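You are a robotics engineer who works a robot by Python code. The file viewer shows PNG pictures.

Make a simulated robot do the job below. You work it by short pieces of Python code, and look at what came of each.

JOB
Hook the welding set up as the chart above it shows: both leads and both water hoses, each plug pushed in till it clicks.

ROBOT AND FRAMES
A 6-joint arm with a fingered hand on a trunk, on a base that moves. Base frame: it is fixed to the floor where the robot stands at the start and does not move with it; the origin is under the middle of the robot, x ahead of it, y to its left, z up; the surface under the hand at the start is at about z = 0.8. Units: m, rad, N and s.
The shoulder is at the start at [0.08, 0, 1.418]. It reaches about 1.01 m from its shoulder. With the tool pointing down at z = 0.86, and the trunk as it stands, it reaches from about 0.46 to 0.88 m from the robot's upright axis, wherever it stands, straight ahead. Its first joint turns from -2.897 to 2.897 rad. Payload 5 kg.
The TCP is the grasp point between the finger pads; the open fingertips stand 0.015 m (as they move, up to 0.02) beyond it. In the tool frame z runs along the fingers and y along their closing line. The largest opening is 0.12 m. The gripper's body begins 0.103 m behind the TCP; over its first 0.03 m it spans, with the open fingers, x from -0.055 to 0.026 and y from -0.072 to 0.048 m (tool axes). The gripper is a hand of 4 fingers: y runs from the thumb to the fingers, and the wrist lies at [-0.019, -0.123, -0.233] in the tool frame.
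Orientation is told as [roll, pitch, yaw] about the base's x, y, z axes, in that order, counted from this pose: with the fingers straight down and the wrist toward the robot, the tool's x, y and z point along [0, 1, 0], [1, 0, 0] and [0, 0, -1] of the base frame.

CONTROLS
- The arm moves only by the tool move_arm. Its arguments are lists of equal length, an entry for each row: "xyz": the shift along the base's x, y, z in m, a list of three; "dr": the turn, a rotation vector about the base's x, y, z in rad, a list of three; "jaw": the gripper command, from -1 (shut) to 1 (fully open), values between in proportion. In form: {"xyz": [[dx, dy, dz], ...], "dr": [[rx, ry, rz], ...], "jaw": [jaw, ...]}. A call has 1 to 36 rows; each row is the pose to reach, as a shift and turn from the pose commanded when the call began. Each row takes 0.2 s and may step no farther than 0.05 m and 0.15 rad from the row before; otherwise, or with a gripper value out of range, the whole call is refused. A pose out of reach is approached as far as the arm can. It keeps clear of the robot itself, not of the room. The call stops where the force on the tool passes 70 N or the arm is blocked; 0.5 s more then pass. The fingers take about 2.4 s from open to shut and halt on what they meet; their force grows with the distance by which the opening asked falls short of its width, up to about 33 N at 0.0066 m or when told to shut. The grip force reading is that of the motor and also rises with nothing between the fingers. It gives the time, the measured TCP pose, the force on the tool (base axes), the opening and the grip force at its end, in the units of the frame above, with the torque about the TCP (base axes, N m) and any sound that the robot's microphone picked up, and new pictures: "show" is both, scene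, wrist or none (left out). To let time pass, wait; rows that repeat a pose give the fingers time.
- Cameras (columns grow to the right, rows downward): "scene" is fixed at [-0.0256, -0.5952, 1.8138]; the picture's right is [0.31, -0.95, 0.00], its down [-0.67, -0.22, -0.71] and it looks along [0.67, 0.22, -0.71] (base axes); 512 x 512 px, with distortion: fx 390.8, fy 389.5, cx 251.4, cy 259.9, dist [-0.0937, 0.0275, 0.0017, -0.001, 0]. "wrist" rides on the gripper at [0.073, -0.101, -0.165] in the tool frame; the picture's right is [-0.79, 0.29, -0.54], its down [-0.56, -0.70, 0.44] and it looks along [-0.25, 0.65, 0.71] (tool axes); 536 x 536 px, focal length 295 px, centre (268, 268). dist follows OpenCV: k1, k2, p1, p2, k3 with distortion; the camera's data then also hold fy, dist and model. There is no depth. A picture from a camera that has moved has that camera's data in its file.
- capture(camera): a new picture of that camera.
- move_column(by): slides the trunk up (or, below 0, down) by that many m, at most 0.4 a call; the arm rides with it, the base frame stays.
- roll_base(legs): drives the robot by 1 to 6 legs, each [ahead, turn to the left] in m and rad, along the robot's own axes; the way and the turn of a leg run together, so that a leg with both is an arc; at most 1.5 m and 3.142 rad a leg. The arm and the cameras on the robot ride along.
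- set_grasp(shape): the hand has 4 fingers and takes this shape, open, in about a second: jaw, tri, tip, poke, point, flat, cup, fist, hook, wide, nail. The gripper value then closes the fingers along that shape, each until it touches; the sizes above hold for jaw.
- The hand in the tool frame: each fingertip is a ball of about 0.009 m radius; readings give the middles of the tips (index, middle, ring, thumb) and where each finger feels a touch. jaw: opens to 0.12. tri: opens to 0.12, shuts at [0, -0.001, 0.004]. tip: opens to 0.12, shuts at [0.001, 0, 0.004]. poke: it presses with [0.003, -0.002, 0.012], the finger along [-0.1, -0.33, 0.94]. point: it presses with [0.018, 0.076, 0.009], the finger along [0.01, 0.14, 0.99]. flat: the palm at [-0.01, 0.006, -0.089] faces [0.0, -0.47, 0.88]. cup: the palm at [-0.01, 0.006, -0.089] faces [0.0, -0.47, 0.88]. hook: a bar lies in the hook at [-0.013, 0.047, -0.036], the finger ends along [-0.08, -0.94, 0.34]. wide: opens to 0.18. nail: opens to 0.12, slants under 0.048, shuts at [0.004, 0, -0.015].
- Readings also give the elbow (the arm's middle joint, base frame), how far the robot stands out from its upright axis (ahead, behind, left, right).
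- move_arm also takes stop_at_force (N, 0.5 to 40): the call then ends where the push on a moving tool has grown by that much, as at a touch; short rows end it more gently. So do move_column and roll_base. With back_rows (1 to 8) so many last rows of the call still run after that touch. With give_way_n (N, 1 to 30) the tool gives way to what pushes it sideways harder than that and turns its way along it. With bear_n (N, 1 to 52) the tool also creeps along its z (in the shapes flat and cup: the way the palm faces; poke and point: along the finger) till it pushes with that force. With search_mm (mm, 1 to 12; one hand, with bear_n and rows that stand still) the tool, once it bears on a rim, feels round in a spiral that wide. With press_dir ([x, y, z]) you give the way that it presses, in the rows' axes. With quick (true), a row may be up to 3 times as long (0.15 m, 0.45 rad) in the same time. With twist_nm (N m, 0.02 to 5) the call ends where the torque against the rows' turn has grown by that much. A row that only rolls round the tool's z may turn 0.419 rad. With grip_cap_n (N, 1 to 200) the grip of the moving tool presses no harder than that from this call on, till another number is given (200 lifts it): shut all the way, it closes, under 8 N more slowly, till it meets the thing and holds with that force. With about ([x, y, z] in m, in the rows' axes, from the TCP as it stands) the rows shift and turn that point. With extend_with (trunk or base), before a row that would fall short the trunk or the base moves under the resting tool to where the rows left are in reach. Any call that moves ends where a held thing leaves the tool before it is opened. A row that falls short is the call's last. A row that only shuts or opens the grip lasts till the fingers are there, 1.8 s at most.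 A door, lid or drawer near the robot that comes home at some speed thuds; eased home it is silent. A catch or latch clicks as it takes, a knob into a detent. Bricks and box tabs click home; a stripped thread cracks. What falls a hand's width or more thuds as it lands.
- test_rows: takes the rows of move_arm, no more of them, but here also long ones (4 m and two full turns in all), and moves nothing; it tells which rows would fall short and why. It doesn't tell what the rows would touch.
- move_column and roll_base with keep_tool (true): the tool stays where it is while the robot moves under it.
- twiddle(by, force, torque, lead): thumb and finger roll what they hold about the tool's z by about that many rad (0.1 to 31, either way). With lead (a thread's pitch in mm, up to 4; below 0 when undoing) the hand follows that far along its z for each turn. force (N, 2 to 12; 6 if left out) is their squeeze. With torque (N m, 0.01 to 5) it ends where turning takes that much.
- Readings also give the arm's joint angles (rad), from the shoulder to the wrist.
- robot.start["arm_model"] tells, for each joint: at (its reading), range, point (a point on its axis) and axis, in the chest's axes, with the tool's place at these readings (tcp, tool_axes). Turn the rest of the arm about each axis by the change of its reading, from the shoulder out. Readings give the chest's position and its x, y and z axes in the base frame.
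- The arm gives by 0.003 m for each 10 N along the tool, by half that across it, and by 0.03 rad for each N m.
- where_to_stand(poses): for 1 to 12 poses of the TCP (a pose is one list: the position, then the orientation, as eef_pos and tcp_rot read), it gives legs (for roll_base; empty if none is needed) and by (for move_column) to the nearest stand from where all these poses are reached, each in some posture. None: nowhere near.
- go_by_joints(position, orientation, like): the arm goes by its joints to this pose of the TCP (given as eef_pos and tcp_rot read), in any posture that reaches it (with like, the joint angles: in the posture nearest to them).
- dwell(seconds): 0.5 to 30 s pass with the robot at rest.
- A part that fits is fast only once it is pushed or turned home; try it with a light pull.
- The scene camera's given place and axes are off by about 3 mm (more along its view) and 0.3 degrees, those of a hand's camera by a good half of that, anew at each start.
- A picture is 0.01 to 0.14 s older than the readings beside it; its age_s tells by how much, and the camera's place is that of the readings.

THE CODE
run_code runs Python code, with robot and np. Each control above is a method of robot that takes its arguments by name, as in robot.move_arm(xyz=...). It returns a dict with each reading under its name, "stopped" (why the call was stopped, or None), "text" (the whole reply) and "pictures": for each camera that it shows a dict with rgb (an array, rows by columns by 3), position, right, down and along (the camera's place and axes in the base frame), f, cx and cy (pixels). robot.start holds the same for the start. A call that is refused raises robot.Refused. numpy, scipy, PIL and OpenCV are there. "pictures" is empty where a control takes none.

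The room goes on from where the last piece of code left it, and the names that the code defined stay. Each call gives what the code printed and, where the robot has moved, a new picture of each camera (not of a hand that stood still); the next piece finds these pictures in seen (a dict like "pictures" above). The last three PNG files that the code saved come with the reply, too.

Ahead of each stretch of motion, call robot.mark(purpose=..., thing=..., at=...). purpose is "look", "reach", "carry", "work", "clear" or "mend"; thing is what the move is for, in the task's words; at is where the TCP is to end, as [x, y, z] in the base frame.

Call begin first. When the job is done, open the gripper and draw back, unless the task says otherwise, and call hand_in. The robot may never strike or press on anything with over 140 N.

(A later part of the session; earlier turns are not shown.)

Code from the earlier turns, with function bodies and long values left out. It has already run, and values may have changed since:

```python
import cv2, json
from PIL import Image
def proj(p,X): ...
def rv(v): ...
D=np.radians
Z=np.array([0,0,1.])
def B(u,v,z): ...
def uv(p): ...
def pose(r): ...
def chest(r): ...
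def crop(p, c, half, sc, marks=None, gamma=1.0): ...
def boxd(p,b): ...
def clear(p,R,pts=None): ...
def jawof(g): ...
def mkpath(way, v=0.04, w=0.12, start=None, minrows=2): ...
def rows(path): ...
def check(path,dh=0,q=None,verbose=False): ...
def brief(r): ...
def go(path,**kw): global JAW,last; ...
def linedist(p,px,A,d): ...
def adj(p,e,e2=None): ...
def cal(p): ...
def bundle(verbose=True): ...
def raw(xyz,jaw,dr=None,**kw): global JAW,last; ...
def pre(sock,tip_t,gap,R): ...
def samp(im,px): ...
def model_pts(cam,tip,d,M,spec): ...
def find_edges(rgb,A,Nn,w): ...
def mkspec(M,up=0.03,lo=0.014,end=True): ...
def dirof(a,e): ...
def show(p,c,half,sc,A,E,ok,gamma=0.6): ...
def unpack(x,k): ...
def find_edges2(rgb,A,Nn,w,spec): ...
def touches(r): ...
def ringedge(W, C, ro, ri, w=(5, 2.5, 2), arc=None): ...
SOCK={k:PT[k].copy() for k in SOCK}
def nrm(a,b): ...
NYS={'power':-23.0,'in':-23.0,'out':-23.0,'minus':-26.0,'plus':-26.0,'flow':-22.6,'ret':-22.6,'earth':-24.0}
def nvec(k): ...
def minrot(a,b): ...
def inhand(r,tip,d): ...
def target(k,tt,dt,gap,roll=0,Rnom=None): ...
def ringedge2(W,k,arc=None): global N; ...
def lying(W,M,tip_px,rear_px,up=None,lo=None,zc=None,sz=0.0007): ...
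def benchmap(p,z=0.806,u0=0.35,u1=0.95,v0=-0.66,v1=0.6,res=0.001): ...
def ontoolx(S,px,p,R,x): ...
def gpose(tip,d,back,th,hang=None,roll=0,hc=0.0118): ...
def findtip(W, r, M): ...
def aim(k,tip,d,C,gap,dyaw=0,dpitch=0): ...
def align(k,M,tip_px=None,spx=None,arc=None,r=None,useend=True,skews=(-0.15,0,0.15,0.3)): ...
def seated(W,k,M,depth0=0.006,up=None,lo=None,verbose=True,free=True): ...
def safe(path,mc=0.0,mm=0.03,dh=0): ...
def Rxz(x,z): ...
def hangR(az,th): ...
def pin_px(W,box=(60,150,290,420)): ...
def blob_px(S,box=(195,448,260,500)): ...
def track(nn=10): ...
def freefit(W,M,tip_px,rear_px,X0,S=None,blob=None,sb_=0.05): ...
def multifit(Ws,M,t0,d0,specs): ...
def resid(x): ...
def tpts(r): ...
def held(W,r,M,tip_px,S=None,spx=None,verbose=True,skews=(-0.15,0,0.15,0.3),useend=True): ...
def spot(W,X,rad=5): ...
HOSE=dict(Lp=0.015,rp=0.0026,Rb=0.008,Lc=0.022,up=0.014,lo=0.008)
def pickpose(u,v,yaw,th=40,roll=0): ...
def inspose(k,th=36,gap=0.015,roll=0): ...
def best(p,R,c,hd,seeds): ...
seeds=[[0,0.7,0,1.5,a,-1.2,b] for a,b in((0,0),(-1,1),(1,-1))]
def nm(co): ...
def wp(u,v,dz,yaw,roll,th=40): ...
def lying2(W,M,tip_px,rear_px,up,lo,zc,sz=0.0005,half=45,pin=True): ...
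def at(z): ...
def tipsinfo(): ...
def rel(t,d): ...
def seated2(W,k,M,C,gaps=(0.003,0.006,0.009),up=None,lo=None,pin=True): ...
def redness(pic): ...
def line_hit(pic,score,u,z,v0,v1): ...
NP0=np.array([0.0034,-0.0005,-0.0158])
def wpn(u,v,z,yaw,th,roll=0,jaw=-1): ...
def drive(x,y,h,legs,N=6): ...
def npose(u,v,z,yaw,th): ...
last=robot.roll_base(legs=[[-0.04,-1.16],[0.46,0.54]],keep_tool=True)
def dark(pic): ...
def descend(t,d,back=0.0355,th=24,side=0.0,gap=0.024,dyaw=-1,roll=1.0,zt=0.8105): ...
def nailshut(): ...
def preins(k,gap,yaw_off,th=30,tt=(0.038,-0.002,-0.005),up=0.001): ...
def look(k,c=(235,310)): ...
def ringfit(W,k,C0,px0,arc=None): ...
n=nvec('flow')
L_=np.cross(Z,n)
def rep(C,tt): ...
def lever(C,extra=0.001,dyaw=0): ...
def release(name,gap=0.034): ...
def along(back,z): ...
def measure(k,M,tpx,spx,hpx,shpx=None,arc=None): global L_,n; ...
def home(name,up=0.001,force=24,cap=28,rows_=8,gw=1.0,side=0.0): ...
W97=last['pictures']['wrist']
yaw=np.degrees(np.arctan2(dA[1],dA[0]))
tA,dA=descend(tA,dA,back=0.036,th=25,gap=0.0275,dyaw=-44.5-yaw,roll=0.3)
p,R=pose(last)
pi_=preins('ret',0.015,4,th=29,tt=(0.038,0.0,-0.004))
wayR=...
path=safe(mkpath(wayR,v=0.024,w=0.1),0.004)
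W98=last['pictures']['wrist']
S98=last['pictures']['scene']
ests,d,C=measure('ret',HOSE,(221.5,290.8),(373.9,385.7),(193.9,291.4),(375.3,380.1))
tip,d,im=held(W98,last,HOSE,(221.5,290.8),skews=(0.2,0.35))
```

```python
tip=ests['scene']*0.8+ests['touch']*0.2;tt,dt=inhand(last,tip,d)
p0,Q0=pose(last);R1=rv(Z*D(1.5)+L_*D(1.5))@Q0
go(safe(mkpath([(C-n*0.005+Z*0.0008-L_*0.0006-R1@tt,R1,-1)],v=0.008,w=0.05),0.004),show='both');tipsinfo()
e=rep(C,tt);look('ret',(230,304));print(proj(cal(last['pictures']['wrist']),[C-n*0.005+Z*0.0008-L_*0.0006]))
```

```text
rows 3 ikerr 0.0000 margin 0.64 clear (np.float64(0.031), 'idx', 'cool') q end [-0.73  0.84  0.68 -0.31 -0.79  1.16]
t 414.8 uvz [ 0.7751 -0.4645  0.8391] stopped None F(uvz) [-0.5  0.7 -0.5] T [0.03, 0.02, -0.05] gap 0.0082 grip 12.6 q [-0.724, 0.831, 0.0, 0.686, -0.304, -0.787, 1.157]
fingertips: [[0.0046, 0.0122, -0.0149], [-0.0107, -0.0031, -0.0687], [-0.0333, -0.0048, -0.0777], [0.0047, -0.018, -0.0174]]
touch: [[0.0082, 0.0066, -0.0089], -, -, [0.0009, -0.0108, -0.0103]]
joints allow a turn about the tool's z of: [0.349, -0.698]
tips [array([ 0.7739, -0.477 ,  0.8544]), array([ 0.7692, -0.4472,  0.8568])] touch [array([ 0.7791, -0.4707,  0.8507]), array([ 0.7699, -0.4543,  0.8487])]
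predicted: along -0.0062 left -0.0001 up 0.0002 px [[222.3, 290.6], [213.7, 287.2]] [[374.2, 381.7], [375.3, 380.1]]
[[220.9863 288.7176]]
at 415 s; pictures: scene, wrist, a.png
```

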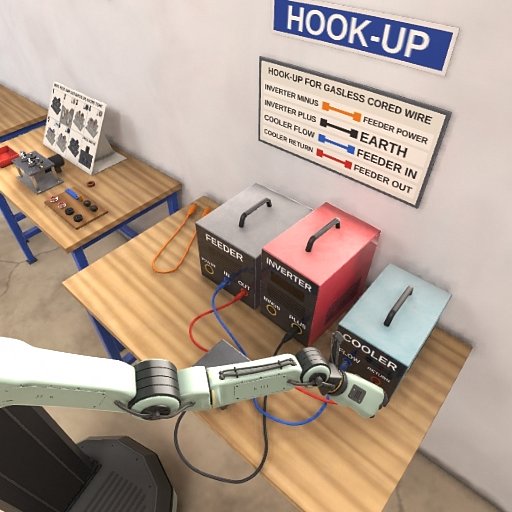

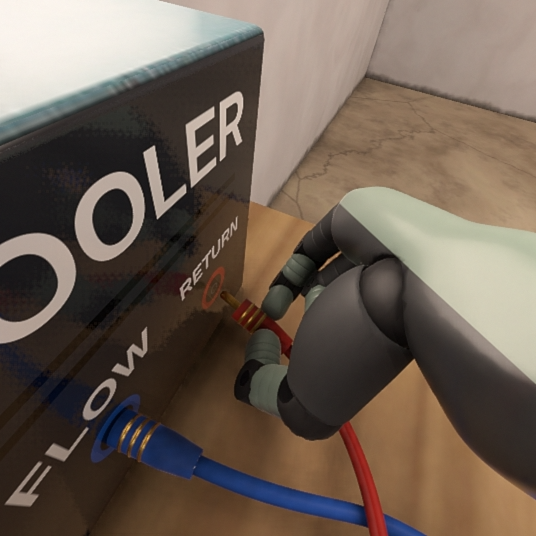

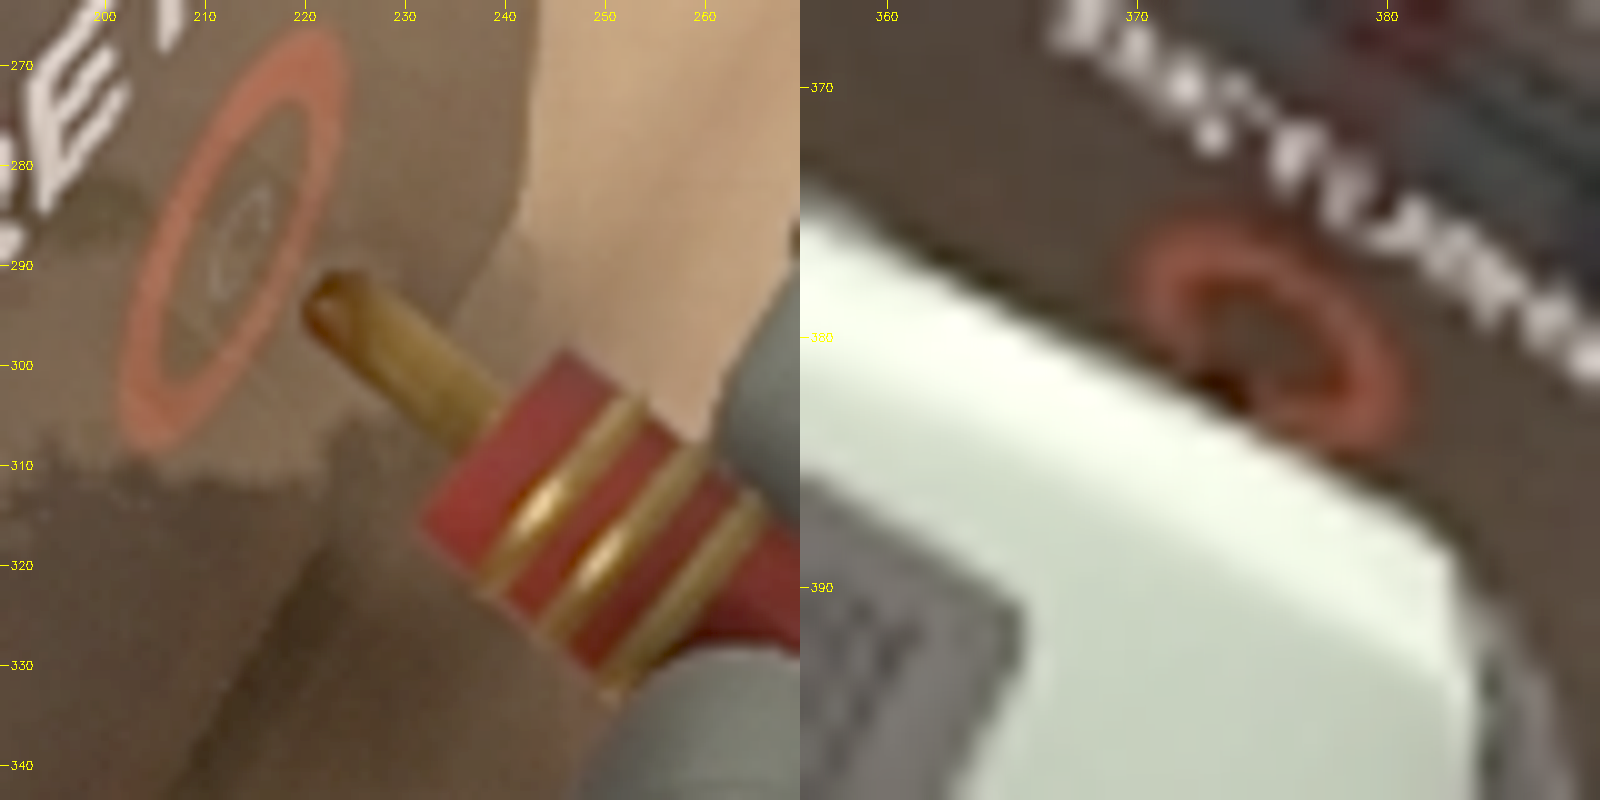

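```python
robot.mark(purpose="work",thing="red hose plug into COOLER RETURN",at=(pose(last)[0]+n*0.022+Z*0.012).tolist())
p0,Q0=pose(last);cr=-L_*0.002+Z*0.0012
raw([cr*0.7+n*0.001]+[cr+n*a for a in(0.0025,0.004,0.0055,0.007,0.008,0.009,0.010)],-1,stop_at_force=2.8,show='both');tipsinfo()
print('moved',uv(pose(last)[0]-p0));look('ret',(238,306));print(proj(cal(last['pictures']['wrist']),C))
```

```text
t 416.9 uvz [ 0.7827 -0.4658  0.8404] stopped stopped in row 8: the force on the tool changed by as much as was asked; the commanded pose now lies on the row's line, as far along as the tool got F(uvz) [-1.6  0.8  0.5] T [0.06, 0.05, -0.09] gap 0.0084 grip 12.2 q [-0.73, 0.876, 0.0, 0.597, -0.323, -0.747, 1.187]
fingertips: [[0.0046, 0.0122, -0.0149], [-0.0107, -0.0031, -0.0687], [-0.0333, -0.0048, -0.0777], [0.0032, -0.0174, -0.0167]]
touch: [[0.0079, 0.006, -0.0084], -, -, [0.0002, -0.0102, -0.0109]]
joints allow a turn about the tool's z of: [0.175, -0.524]
stopped in row 8: the force on the tool changed by as much as was asked; the commanded pose now lies on the row's line, as far along as the tool got
tips [array([ 0.7814, -0.4784,  0.8557]), array([ 0.7758, -0.4492,  0.8568])] touch [array([ 0.7866, -0.4715,  0.8515]), array([ 0.7767, -0.4563,  0.8502])]
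moved [ 0.0076 -0.0013  0.0013]
[[223.4265 296.9493]]
at 417 s; pictures: scene, wrist, a.png
```

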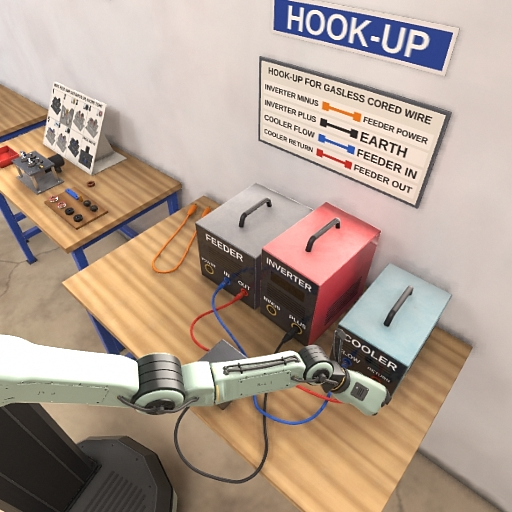

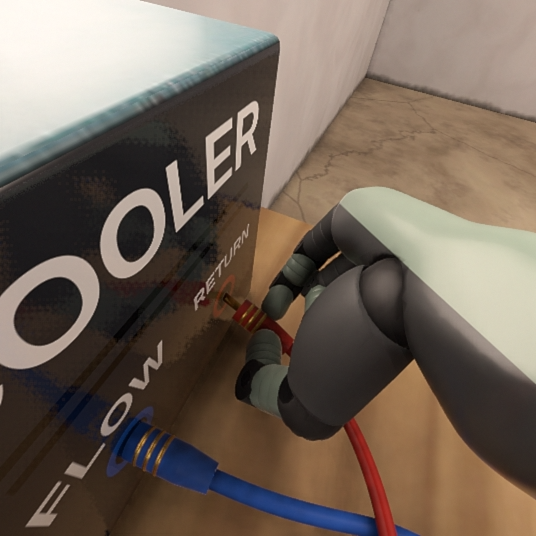

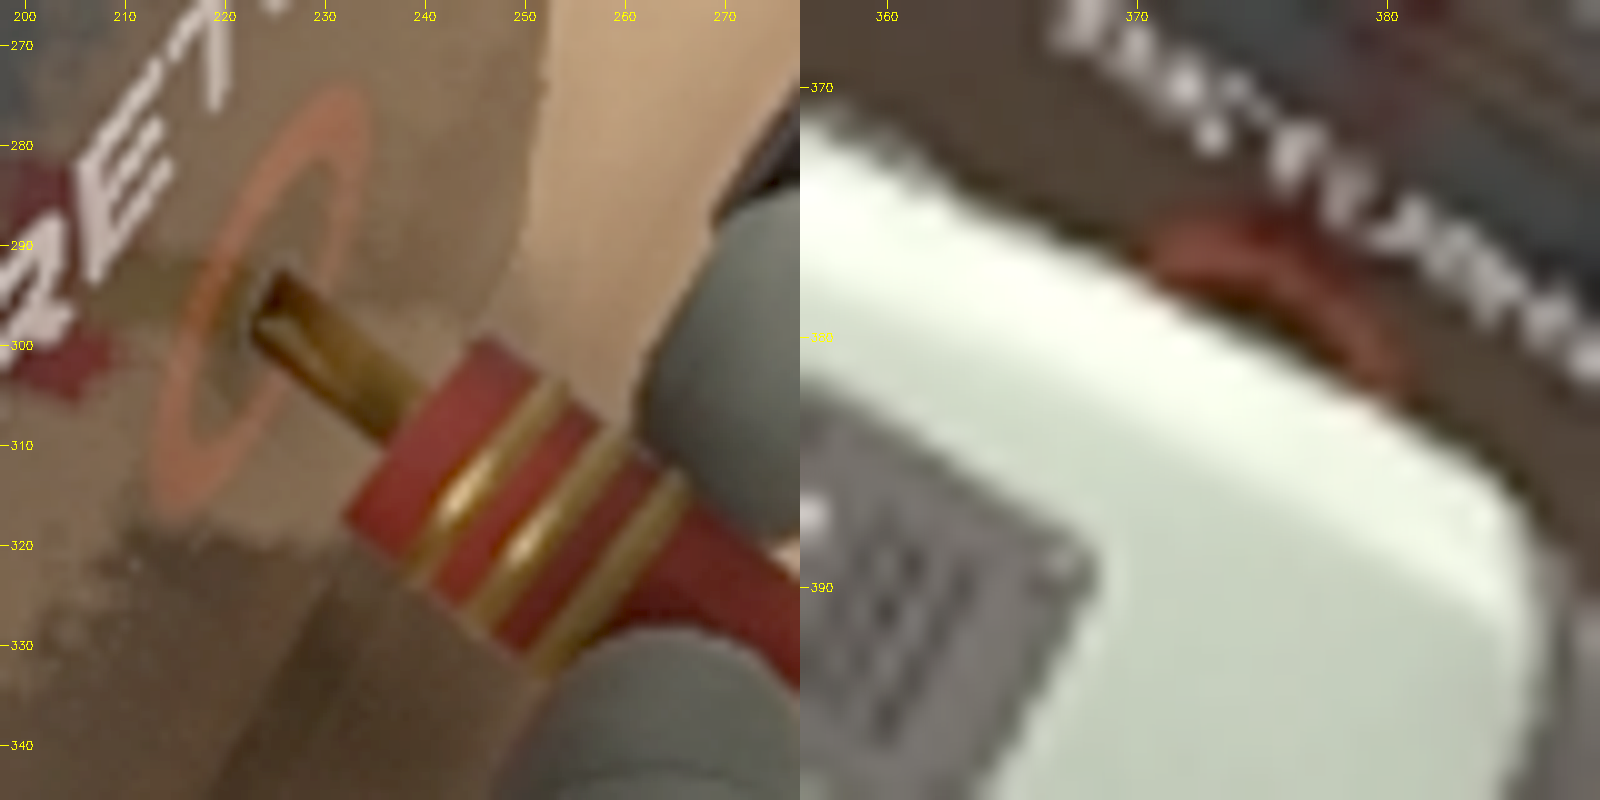

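```python
p0,Q0=pose(last);tgt=-L_*0.004+Z*0.0125+n*0.002
fr=[0,0.15,0.4,0.7,1,1]
raw([tgt*a+n*0.001 for a in fr],-1,bear_n=5.5,press_dir=n.tolist(),show='both');tipsinfo()
print('moved',uv(pose(last)[0]-p0));W=last['pictures']['wrist']
Image.fromarray(crop(W,(245,315),40,10,list(proj(cal(W),[C-n*a for a in(0,0.01,0.02,0.03)])),0.6)).save('a.png')
p,R=pose(last);print('cam',uv(p+R@np.array([0.073,-0.101,-0.165])))
```

```text
t 418.5 uvz [ 0.7866 -0.4691  0.8492] stopped None F(uvz) [-3.9  1.8 -2. ] T [-0.05, -0.05, -0.1] gap 0.0083 grip 12.0 q [-0.728, 0.89, 0.0, 0.6, -0.316, -0.766, 1.175]
fingertips: [[0.0053, 0.0127, -0.0137], [-0.0107, -0.0031, -0.0687], [-0.0333, -0.0048, -0.0777], [0.0017, -0.0169, -0.017]]
touch: [[0.0077, 0.007, -0.0079], -, -, [-0.0006, -0.0104, -0.0119]]
joints allow a turn about the tool's z of: [0.175, -0.524]
tips [array([ 0.7866, -0.4821,  0.8637]), array([ 0.7783, -0.4533,  0.8653])] touch [array([ 0.7907, -0.4758,  0.8597]), array([ 0.7794, -0.4596,  0.8596])]
moved [ 0.0039 -0.0033  0.0088]
cam [ 0.7637 -0.372   1.0303]
at 418 s; pictures: scene, wrist, a.png
```

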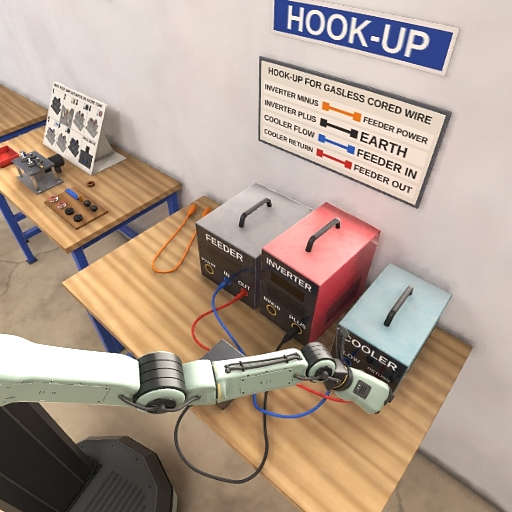

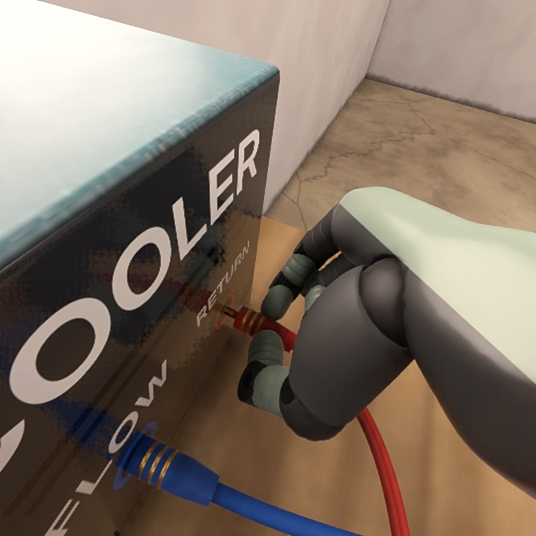

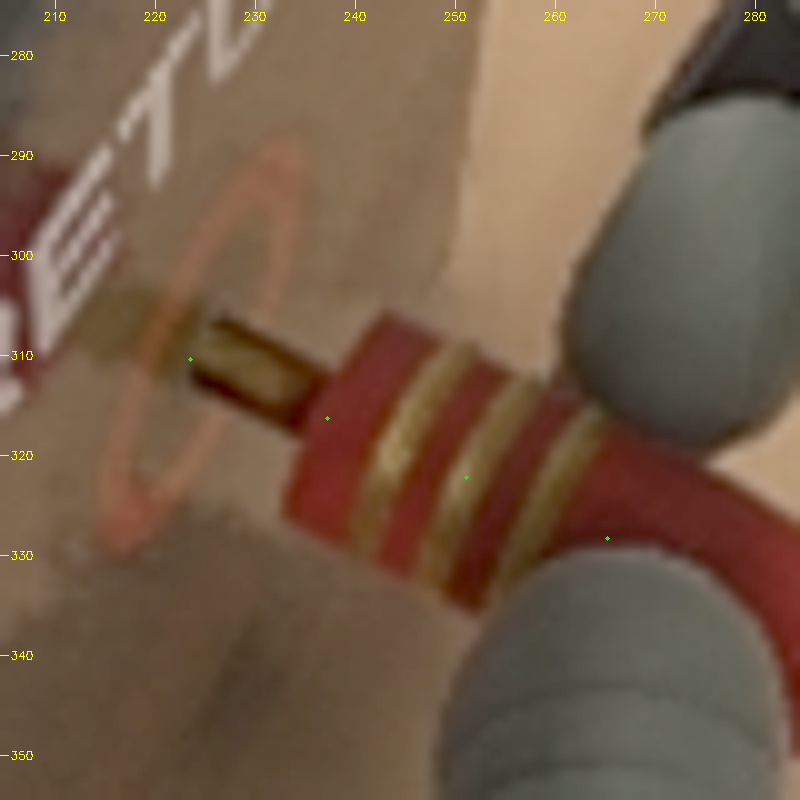

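```python
p0,Q0=pose(last)
raw([Z*0.001-L_*0.0003]+[Z*0.002-L_*0.0005]*4,-1,bear_n=15,press_dir=n.tolist(),grip_cap_n=22);tipsinfo();print('moved',uv(pose(last)[0]-p0))
assert len(tpts(last))==2
home("red hose plug in RETURN",0.0003,force=28,cap=31,gw=4,rows_=7)
```

```text
t 419.7 uvz [ 0.7927 -0.4719  0.8528] stopped None F(uvz) [-12.2   1.1  -0.7] T [-0.06, -0.08, -0.15] gap 0.0055 grip 21.8 q [-0.731, 0.939, 0.0, 0.506, -0.337, -0.726, 1.204]
mean force: [-7.4, 4.02, -0.62]
fingertips: [[0.0049, 0.0108, -0.013], [-0.0107, -0.0031, -0.0687], [-0.0333, -0.0048, -0.0777], [0.0015, -0.0177, -0.017]]
touch: [[0.0038, 0.0048, -0.007], -, -, [-0.0018, -0.0107, -0.0086]]
joints allow a turn about the tool's z of: [0.0, -0.524]
tips [array([ 0.7923, -0.4829,  0.8665]), array([ 0.7842, -0.4552,  0.8687])] touch [array([ 0.7934, -0.4767,  0.8607]), array([ 0.7859, -0.462 ,  0.8597])]
moved [ 0.0061 -0.0028  0.0036]
t 420.8 uvz [ 0.8005 -0.4722  0.852 ] stopped None F(uvz) [-20.1   2.6   0.1] T [-0.03, -0.14, -0.13] gap 0.0058 grip 31.0 q [-0.738, 1.038, 0.0, 0.291, -0.396, -0.625, 1.281]
mean force: [-13.69, 7.85, -1.33]
fingertips: [[0.0049, 0.0108, -0.013], [-0.0107, -0.0031, -0.0687], [-0.0333, -0.0048, -0.0777], [0.0, -0.0168, -0.0171]]
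touch: [[0.0008, 0.005, -0.0069], -, -, [-0.0031, -0.0101, -0.0103]]
out of reach, approached as far as the arm can: row 3 (row 3: the arm is stretched; short by 0.0 m and 0.0 rad)
joints allow a turn about the tool's z of: [0.0, -0.524]
heard: snap
tips [array([ 0.8002, -0.4833,  0.8657]), array([ 0.7908, -0.4566,  0.8674])] touch [array([ 0.7986, -0.4776,  0.8584]), array([ 0.7919, -0.4632,  0.8598])]
moved [ 0.0078 -0.0004 -0.0008]
t 422.5 uvz [ 0.7925 -0.4691  0.8563] stopped None F(uvz) [-0.2  6.3  4.1] T [0.0, 0.01, 0.0] gap 0.0003 grip 17.6 q [-0.733, 0.922, 0.0, 0.552, -0.332, -0.756, 1.196]
mean force: [-0.36, 0.85, 0.69]
fingertips: [[0.0092, 0.0009, -0.0179], [-0.0107, -0.0031, -0.0687], [-0.0333, -0.0048, -0.0777], [0.0039, -0.0131, -0.0164]]
touch: [-, -, -, [0.0027, -0.0061, -0.0103]]
joints allow a turn about the tool's z of: [0.175, -0.524]
moved [-0.008   0.0031  0.0043]
at 422 s; pictures: scene, wrist, a.png
```

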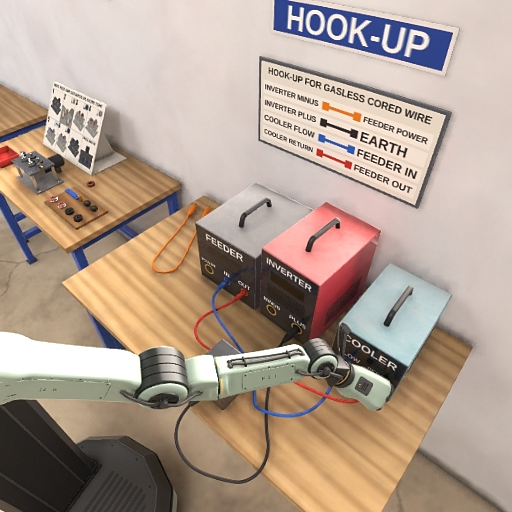

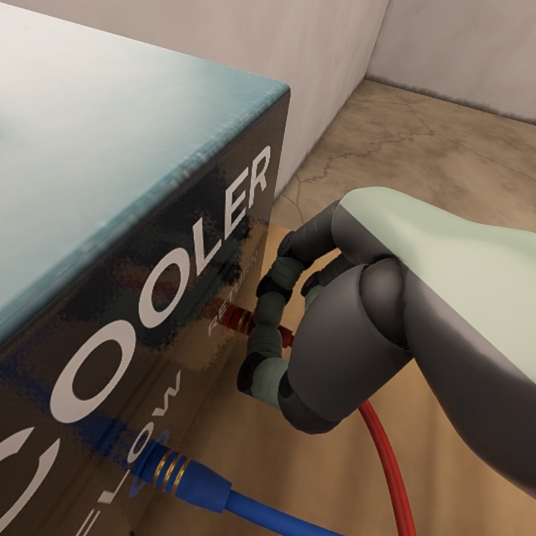

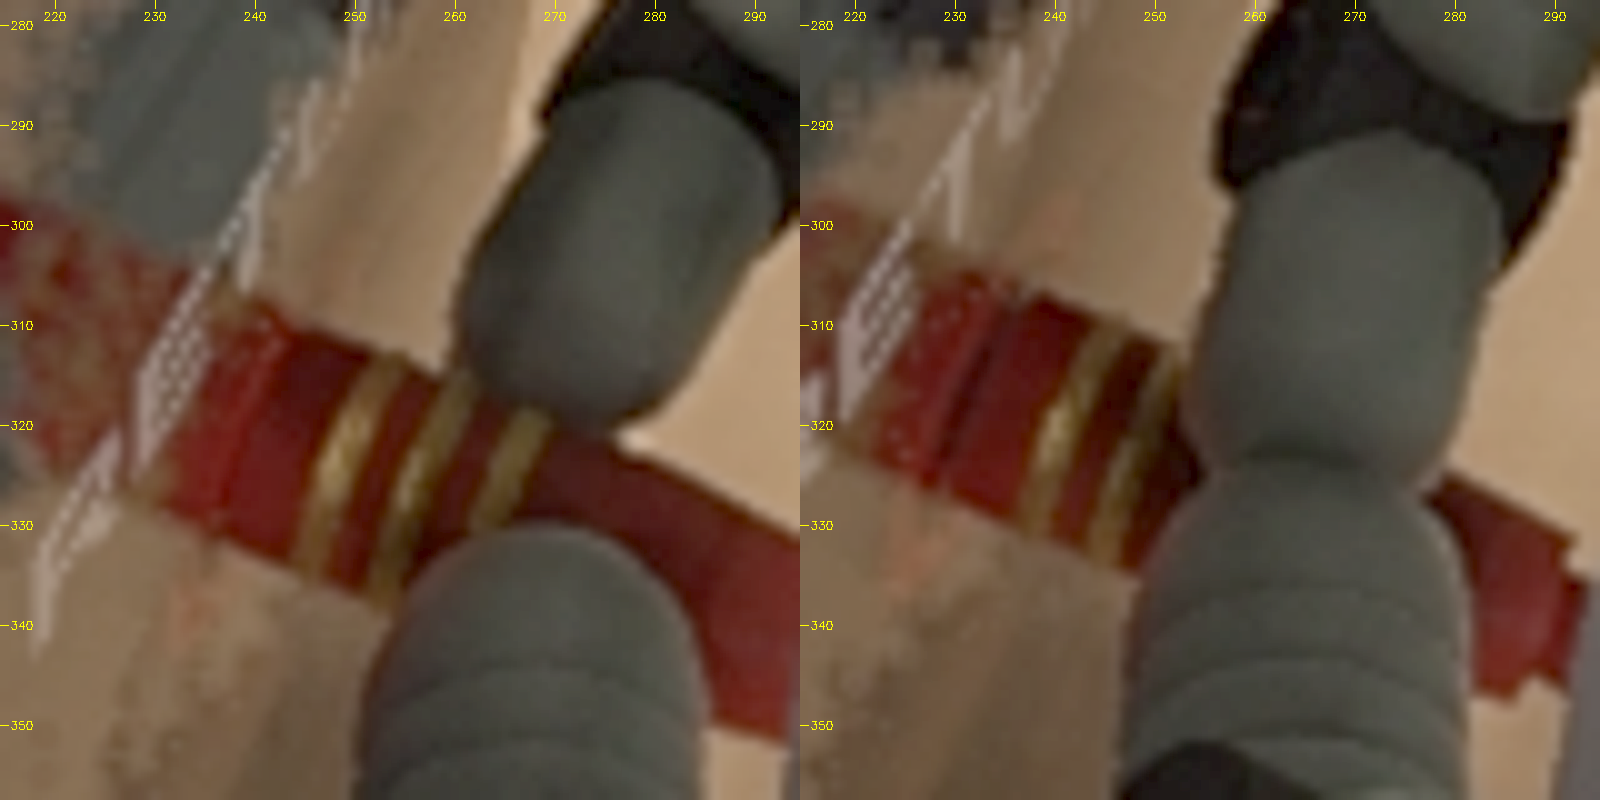

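```python
p0,Q0=pose(last);g=p0+Q0@NP0;tg=C-n*0.0205+Z*0.002;d_=tg-g;print(uv(d_))
robot.mark(purpose="work",thing="red hose plug in RETURN (light pull check)",at=(p0+d_).tolist())
j=jawof(0.022)
raw([[0,0,0],d_*0.6,d_,d_],[j,j,j,-1],grip_cap_n=14,show='wrist');tipsinfo();Wa=last['pictures']['wrist']
p0,Q0=pose(last)
raw([[0,0,0]]*5,-1,bear_n=6,press_dir=(-n).tolist(),show='wrist');tipsinfo();print('moved',uv(pose(last)[0]-p0))
Image.fromarray(np.hstack([crop(Wa,(250,316),40,10,None,0.6),crop(last['pictures']['wrist'],(250,316),40,10,None,0.6)])).save('a.png')
```

```text
[ 0.0045  0.004  -0.0078]
t 426.2 uvz [ 0.7954 -0.4678  0.848 ] stopped None F(uvz) [-0.9 -1.7 -0.3] T [0.03, -0.02, -0.04] gap 0.0098 grip 14.1 q [-0.738, 0.955, 0.0, 0.461, -0.361, -0.705, 1.236]
fingertips: [[0.0048, 0.0121, -0.0149], [-0.0107, -0.0042, -0.067], [-0.0331, -0.0068, -0.076], [0.0038, -0.0164, -0.017]]
touch: [[0.0049, 0.0057, -0.0133], -, -, [0.0014, -0.0098, -0.0163]]
joints allow a turn about the tool's z of: [0.0, -0.524]
tips [array([ 0.7943, -0.4803,  0.8633]), array([ 0.7893, -0.4522,  0.865 ])] touch [array([ 0.7944, -0.4738,  0.862 ]), array([ 0.7882, -0.4589,  0.8632])]
t 427.4 uvz [ 0.7941 -0.4674  0.8474] stopped None F(uvz) [ 6.6 -3.2  0.8] T [0.1, 0.08, -0.05] gap 0.0083 grip 13.8 q [-0.738, 0.927, 0.0, 0.522, -0.347, -0.733, 1.213]
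mean force: [2.3, -5.21, -0.14]
fingertips: [[0.0051, 0.0129, -0.0139], [-0.0108, -0.0032, -0.0692], [-0.0334, -0.0042, -0.0788], [0.0038, -0.016, -0.0169]]
touch: [[0.0051, 0.0066, -0.0124], -, -, [0.0032, -0.0091, -0.0151]]
joints allow a turn about the tool's z of: [0.175, -0.524]
tips [array([ 0.7938, -0.4805,  0.862 ]), array([ 0.788 , -0.4521,  0.8643])] touch [array([ 0.7938, -0.4742,  0.8607]), array([ 0.7891, -0.4589,  0.8624])]
moved [-0.0014  0.0004 -0.0006]
at 427 s; pictures: scene, wrist, a.png
```

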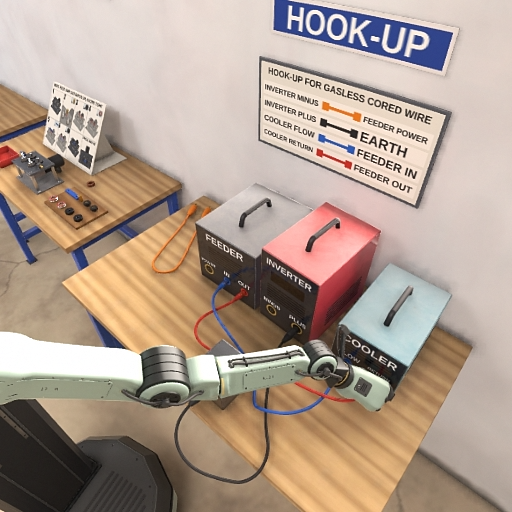

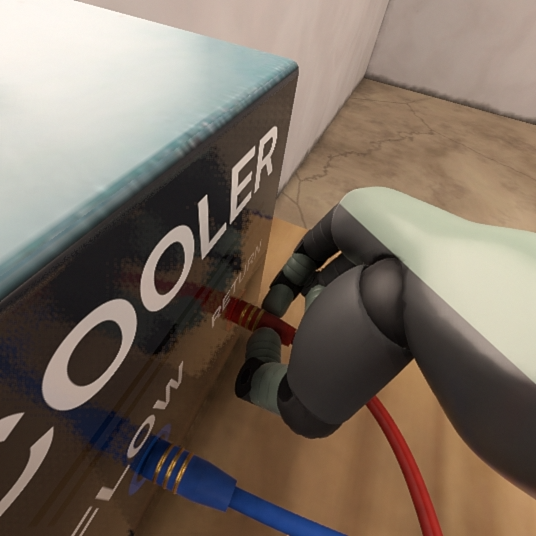

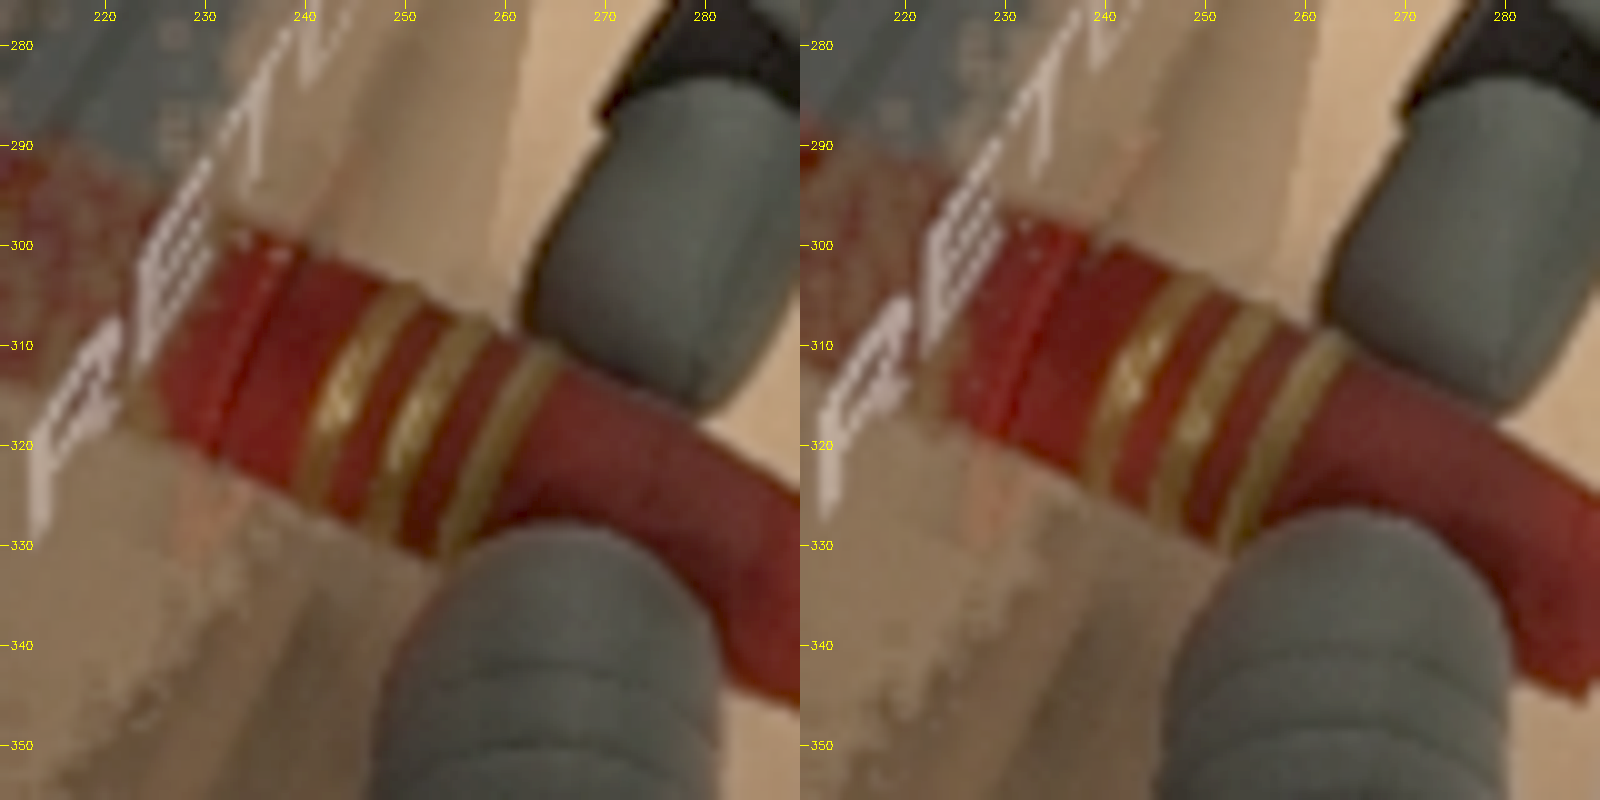

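```python
p0,Q0=pose(last)
robot.mark(purpose="work",thing="red hose plug in RETURN",at=(p0+n*0.003).tolist())
raw([n*0.0015+L_*0.0005]+[n*0.003+L_*0.0005]*2,-1,bear_n=14,press_dir=n.tolist(),grip_cap_n=18,show='wrist');tipsinfo();print('moved',uv(pose(last)[0]-p0))
Image.fromarray(crop(last['pictures']['wrist'],(250,316),40,10,None,0.6)).save('a.png')
```

```text
t 428.3 uvz [ 0.7984 -0.4704  0.8467] stopped None F(uvz) [-15.6  -0.8   1.6] T [-0.05, -0.17, -0.18] gap 0.0113 grip 17.7 q [-0.744, 1.065, 0.0, 0.222, -0.429, -0.59, 1.325]
fingertips: [[0.0056, 0.0119, -0.0149], [-0.0108, -0.0032, -0.0692], [-0.0334, -0.0042, -0.0788], [0.0018, -0.0163, -0.017]]
touch: [[0.0081, 0.0059, -0.01], -, -, [0.0004, -0.0097, -0.0185]]
joints allow a turn about the tool's z of: [0.0, -0.524]
tips [array([ 0.7979, -0.4827,  0.8624]), array([ 0.7905, -0.4551,  0.8628])] touch [array([ 0.8017, -0.4762,  0.8592]), array([ 0.7893, -0.4619,  0.8635])]
moved [ 0.0043 -0.003  -0.0007]
at 428 s; pictures: scene, wrist, a.png
```

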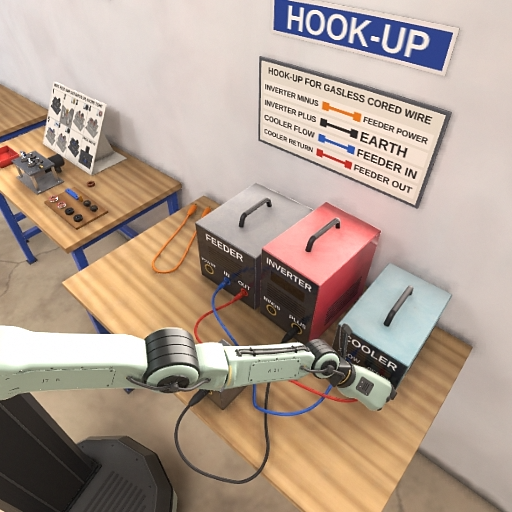

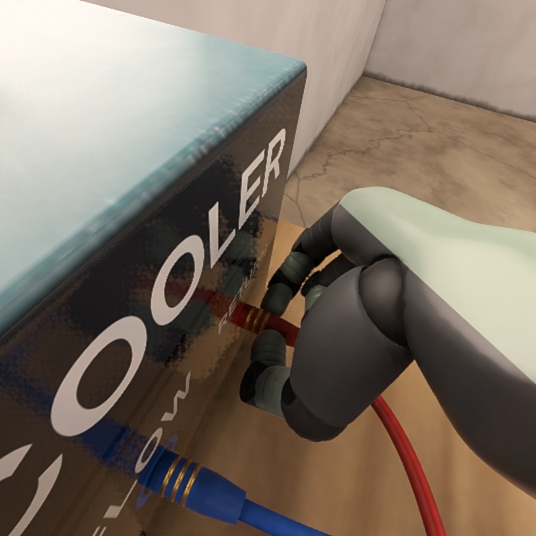

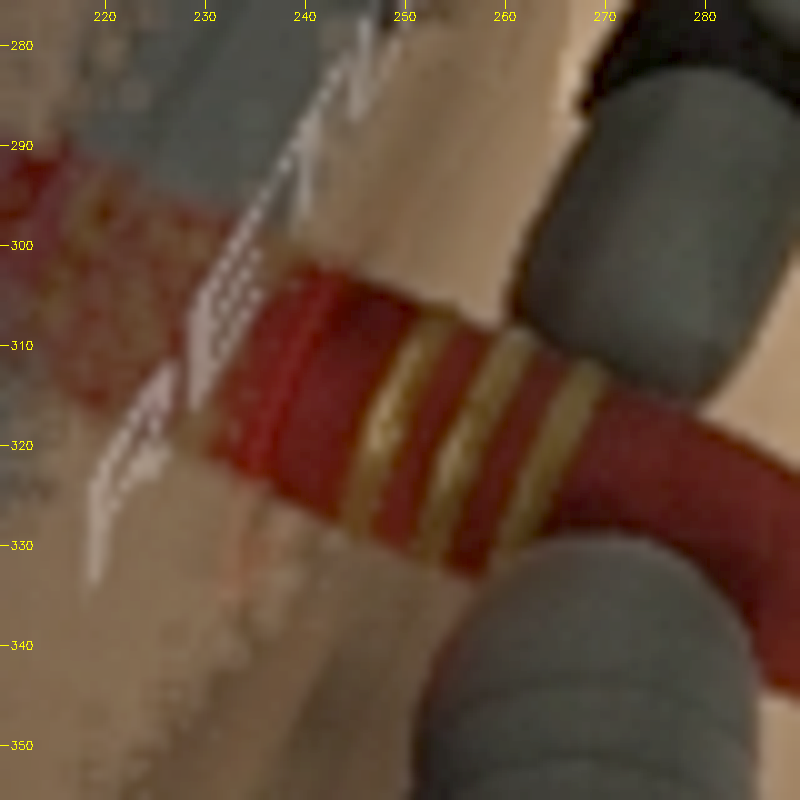

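```python
S99=seen['scene']
Image.fromarray(np.hstack([benchmap(S99,0.811,0.62,1.18,0.15,0.62,0.0007),cv2.resize(crop(S99,(120,370),80,5,None,0.8),(800,800))[:len(np.arange(1.18,0.62,-0.0007))]])).save('a.png')
T3={'o1':npose(1.0,0.43,0.816,0,22),'mid':npose(0.73,0.26,0.89,-40,26),'lane':npose(0.71,0.0,0.91,-50,26),'o2':npose(0.78,0.34,0.816,12,22),'o2b':npose(0.70,0.28,0.816,-15,22)}
for k in('minus','power'):
    s_=uv(SOCK[k]);T3[k]=npose(s_[0]-0.028,s_[1],0.867,NYS[k]+3,27)
for ub,vb,hb in((0.083,0.45,-40),(0.083,0.35,-30),(0.13,0.28,-10),(0.17,0.22,10),(0.2,0.19,20)):
    for cz in(1.22,1.32):
        print(ub,vb,hb,cz,{k:round(float(best(p,R,B(ub,vb,cz),D(hb-24),seeds)[0]),2) for k,(p,R) in T3.items()})
print(chest(last))
```

```text
0.083 0.45 -40 1.22 {'o1': 0.29, 'mid': 0.07, 'lane': 0.26, 'o2': 0.53, 'o2b': 0.32, 'minus': 0.78, 'power': 0.43}
0.083 0.45 -40 1.32 {'o1': -0.29, 'mid': 0.25, 'lane': 0.45, 'o2': 0.79, 'o2b': 0.55, 'minus': 0.94, 'power': 0.66}
0.083 0.35 -30 1.22 {'o1': -0.07, 'mid': -0.07, 'lane': 0.13, 'o2': 0.47, 'o2b': 0.22, 'minus': 0.62, 'power': 0.33}
0.083 0.35 -30 1.32 {'o1': -0.37, 'mid': 0.14, 'lane': 0.31, 'o2': 0.72, 'o2b': 0.44, 'minus': 0.86, 'power': 0.55}
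0.13 0.28 -10 1.22 {'o1': 0.68, 'mid': -0.36, 'lane': 0.03, 'o2': 0.38, 'o2b': 0.12, 'minus': 0.5, 'power': 0.23}
0.13 0.28 -10 1.32 {'o1': -0.04, 'mid': 0.03, 'lane': 0.22, 'o2': 0.63, 'o2b': 0.34, 'minus': 0.74, 'power': 0.45}
0.17 0.22 10 1.22 {'o1': 0.57, 'mid': -0.56, 'lane': -0.1, 'o2': 0.32, 'o2b': 0.05, 'minus': 0.42, 'power': 0.16}
0.17 0.22 10 1.32 {'o1': 0.61, 'mid': -0.13, 'lane': 0.15, 'o2': 0.57, 'o2b': 0.27, 'minus': 0.68, 'power': 0.39}
0.2 0.19 20 1.22 {'o1': 0.5, 'mid': -0.68, 'lane': -0.19, 'o2': 0.28, 'o2b': 0.0, 'minus': 0.39, 'power': 0.12}
0.2 0.19 20 1.32 {'o1': 0.72, 'mid': -0.26, 'lane': 0.12, 'o2': 0.53, 'o2b': 0.22, 'minus': 0.65, 'power': 0.35}
(array([0.092 , 0.0555, 1.3419]), np.float64(-1.7349257706318364))
at 428 s; pictures: a.png
```

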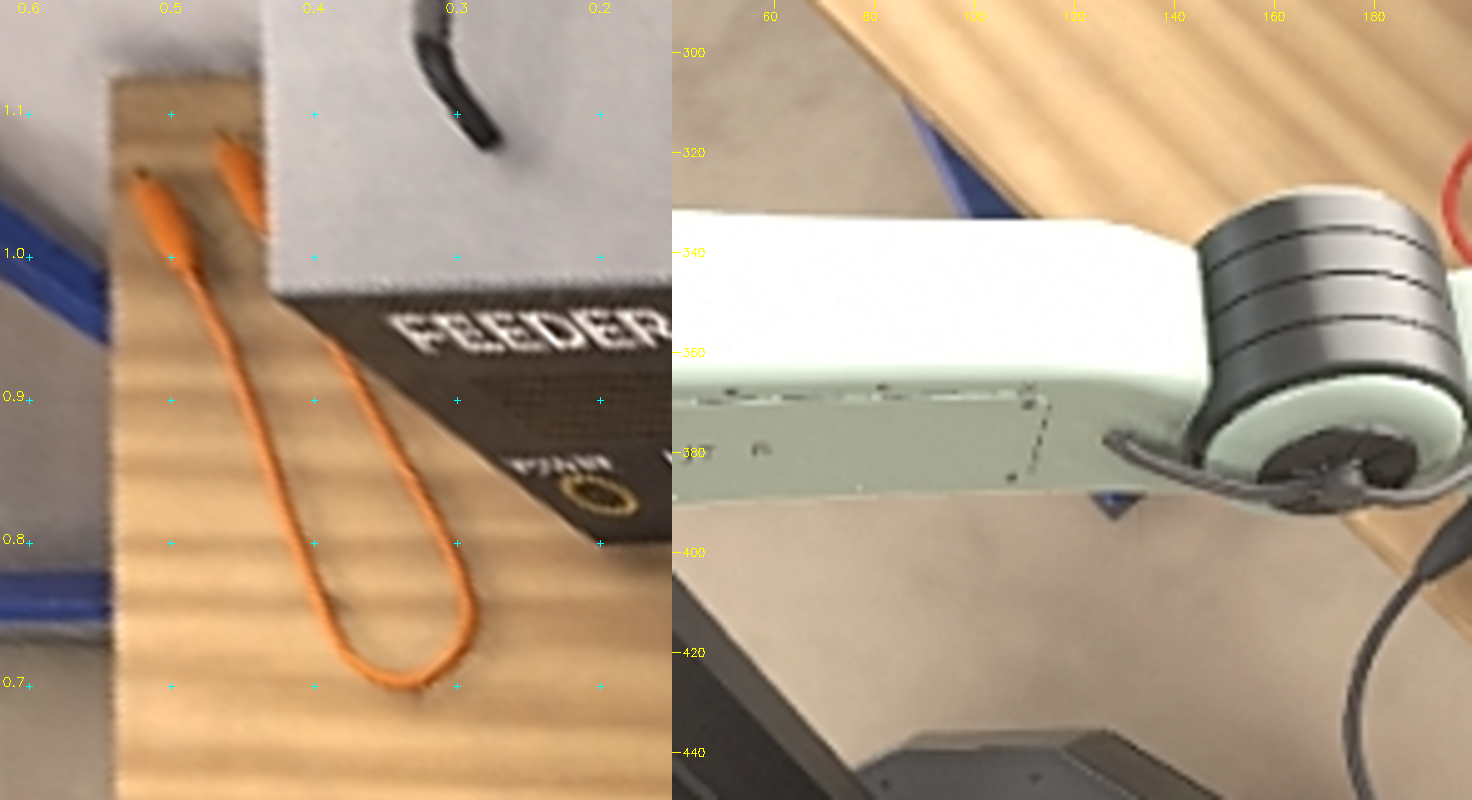

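```python
T3={'o1':npose(1.045,0.447,0.816,0,20),'m0':npose(0.85,0.36,0.86,-8,24),'mid':npose(0.72,0.25,0.875,-22,26),'lane':npose(0.71,0.08,0.905,-35,27),'o2':npose(0.78,0.34,0.816,12,20),'o2b':npose(0.70,0.28,0.816,-25,20)}
for k in('minus','power'):
    s_=uv(SOCK[k]);T3[k]=npose(s_[0]-0.035,s_[1],0.867,NYS[k]+3,27)
for ub,vb,hb in((0.19,0.19,20),(0.19,0.19,45),(0.17,0.21,15),(0.17,0.21,40),(0.15,0.235,15),(0.08,0.5,0),(0.08,0.5,-25)):
    for cz in(1.2,1.26,1.3):
        print(ub,vb,hb,cz,{k:round(float(best(p,R,B(ub,vb,cz),D(hb-24),seeds[:2])[0]),2) for k,(p,R) in T3.items()})
```

```text
0.19 0.19 20 1.2 {'o1': 0.59, 'm0': 0.1, 'mid': -0.24, 'lane': -0.17, 'o2': 0.21, 'o2b': -0.38, 'minus': 0.34, 'power': 0.08}
0.19 0.19 20 1.26 {'o1': -0.01, 'm0': 0.21, 'mid': 0.01, 'lane': 0.05, 'o2': 0.36, 'o2b': -0.1, 'minus': 0.49, 'power': 0.21}
0.19 0.19 20 1.3 {'o1': -0.13, 'm0': 0.29, 'mid': 0.1, 'lane': 0.15, 'o2': 0.46, 'o2b': 0.04, 'minus': 0.6, 'power': 0.31}
0.19 0.19 45 1.2 {'o1': 0.52, 'm0': 0.14, 'mid': -0.13, 'lane': -0.07, 'o2': 0.25, 'o2b': -0.25, 'minus': 0.39, 'power': 0.12}
0.19 0.19 45 1.26 {'o1': -0.05, 'm0': 0.26, 'mid': 0.07, 'lane': 0.1, 'o2': 0.4, 'o2b': 0.01, 'minus': 0.53, 'power': 0.26}
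0.19 0.19 45 1.3 {'o1': -0.17, 'm0': 0.34, 'mid': 0.15, 'lane': 0.2, 'o2': 0.5, 'o2b': 0.1, 'minus': 0.64, 'power': 0.35}
0.17 0.21 15 1.2 {'o1': 0.42, 'm0': 0.14, 'mid': -0.17, 'lane': -0.11, 'o2': 0.24, 'o2b': -0.3, 'minus': 0.37, 'power': 0.11}
0.17 0.21 15 1.26 {'o1': -0.09, 'm0': 0.25, 'mid': 0.05, 'lane': 0.08, 'o2': 0.39, 'o2b': -0.01, 'minus': 0.52, 'power': 0.24}
0.17 0.21 15 1.3 {'o1': -0.21, 'm0': 0.33, 'mid': 0.13, 'lane': 0.17, 'o2': 0.49, 'o2b': 0.08, 'minus': 0.62, 'power': 0.33}
0.17 0.21 40 1.2 {'o1': 0.34, 'm0': 0.17, 'mid': -0.06, 'lane': 0.0, 'o2': 0.28, 'o2b': -0.17, 'minus': 0.42, 'power': 0.15}
0.17 0.21 40 1.26 {'o1': -0.12, 'm0': 0.29, 'mid': 0.1, 'lane': 0.13, 'o2': 0.43, 'o2b': 0.05, 'minus': 0.56, 'power': 0.29}
0.17 0.21 40 1.3 {'o1': -0.24, 'm0': 0.37, 'mid': 0.19, 'lane': 0.22, 'o2': 0.53, 'o2b': 0.13, 'minus': 0.66, 'power': 0.38}
0.15 0.235 15 1.2 {'o1': -0.02, 'm0': 0.18, 'mid': -0.06, 'lane': 0.0, 'o2': 0.28, 'o2b': -0.18, 'minus': 0.41, 'power': 0.15}
0.15 0.235 15 1.26 {'o1': -0.17, 'm0': 0.29, 'mid': 0.1, 'lane': 0.13, 'o2': 0.43, 'o2b': 0.05, 'minus': 0.56, 'power': 0.29}
0.15 0.235 15 1.3 {'o1': -0.28, 'm0': 0.37, 'mid': 0.18, 'lane': 0.22, 'o2': 0.53, 'o2b': 0.13, 'minus': 0.66, 'power': 0.38}
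0.08 0.5 0 1.2 {'o1': -0.17, 'm0': 0.43, 'mid': 0.28, 'lane': 0.35, 'o2': 0.49, 'o2b': 0.26, 'minus': 0.86, 'power': 0.47}
0.08 0.5 0 1.26 {'o1': -0.32, 'm0': 0.56, 'mid': 0.42, 'lane': 0.48, 'o2': 0.65, 'o2b': 0.4, 'minus': 0.73, 'power': 0.61}
0.08 0.5 0 1.3 {'o1': -0.45, 'm0': 0.65, 'mid': 0.52, 'lane': 0.57, 'o2': 0.75, 'o2b': 0.49, 'minus': 0.58, 'power': 0.7}
0.08 0.5 -25 1.2 {'o1': -0.25, 'm0': 0.42, 'mid': 0.25, 'lane': 0.31, 'o2': 0.48, 'o2b': 0.23, 'minus': 0.85, 'power': 0.44}
0.08 0.5 -25 1.26 {'o1': -0.4, 'm0': 0.54, 'mid': 0.39, 'lane': 0.44, 'o2': 0.63, 'o2b': 0.36, 'minus': 0.87, 'power': 0.58}
0.08 0.5 -25 1.3 {'o1': -0.52, 'm0': 0.63, 'mid': 0.49, 'lane': 0.53, 'o2': 0.74, 'o2b': 0.45, 'minus': 0.76, 'power': 0.67}
at 428 s; pictures: none, as the robot has not moved
```

```python
bx,by,bh=last['robot x, y, heading']
legs=[[0,1.78],[0.165,0.42]]
tr=drive(bx,by,bh,legs);x,y,h=tr[-1];print(uv(np.array([x,y,0]))[:2],np.degrees(h)+24,'leg dist',np.linalg.norm(uv(np.array([x,y,0]))[:2]-[0.435,0.48]))
for a in[(0.80,0.33,0.97,10,26),(0.83,0.36,0.97,8,26),(0.80,0.34,0.95,15,28),(0.78,0.30,0.96,12,28)]:
    hp=npose(*a);print(a,[round(float(best(*hp,np.array([x_,y_,1.34]),h_,seeds[:2])[0]),2) for x_,y_,h_ in [(bx,by,bh)]+tr[1::2]],clear(*hp))
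for cz in(1.19,1.21,1.23,1.31):
    print(cz,{k:round(float(best(p,R,np.array([x,y,cz]),h,seeds[:2])[0]),2) for k,(p,R) in T3.items()})
```

```text
[0.1901 0.1935] 50.642537473583275 leg dist 0.37689875653449356
(0.8, 0.33, 0.97, 10, 26) [0.56, 0.46, 0.42, 0.44, 0.38, 0.35, 0.33] (np.float64(0.057), 'palm2', 'feeder')
(0.83, 0.36, 0.97, 8, 26) [0.67, 0.53, 0.47, 0.48, 0.4, 0.36, 0.34] (np.float64(0.074), 'palm2', 'feeder')
(0.8, 0.34, 0.95, 15, 28) [0.66, 0.57, 0.53, 0.54, 0.49, 0.46, 0.45] (np.float64(0.059), 'palm2', 'feeder')
(0.78, 0.3, 0.96, 12, 28) [0.56, 0.48, 0.45, 0.48, 0.43, 0.41, 0.41] (np.float64(0.03), 'idx', 'feeder')
1.19 {'o1': 0.53, 'm0': 0.14, 'mid': -0.14, 'lane': -0.08, 'o2': 0.24, 'o2b': -0.26, 'minus': 0.38, 'power': 0.12}
1.21 {'o1': 0.44, 'm0': 0.17, 'mid': -0.05, 'lane': 0.01, 'o2': 0.29, 'o2b': -0.17, 'minus': 0.42, 'power': 0.16}
1.23 {'o1': 0.28, 'm0': 0.21, 'mid': 0.02, 'lane': 0.05, 'o2': 0.34, 'o2b': -0.07, 'minus': 0.47, 'power': 0.21}
1.31 {'o1': -0.22, 'm0': 0.37, 'mid': 0.19, 'lane': 0.23, 'o2': 0.54, 'o2b': 0.14, 'minus': 0.67, 'power': 0.39}
at 428 s; pictures: none, as the robot has not moved
```

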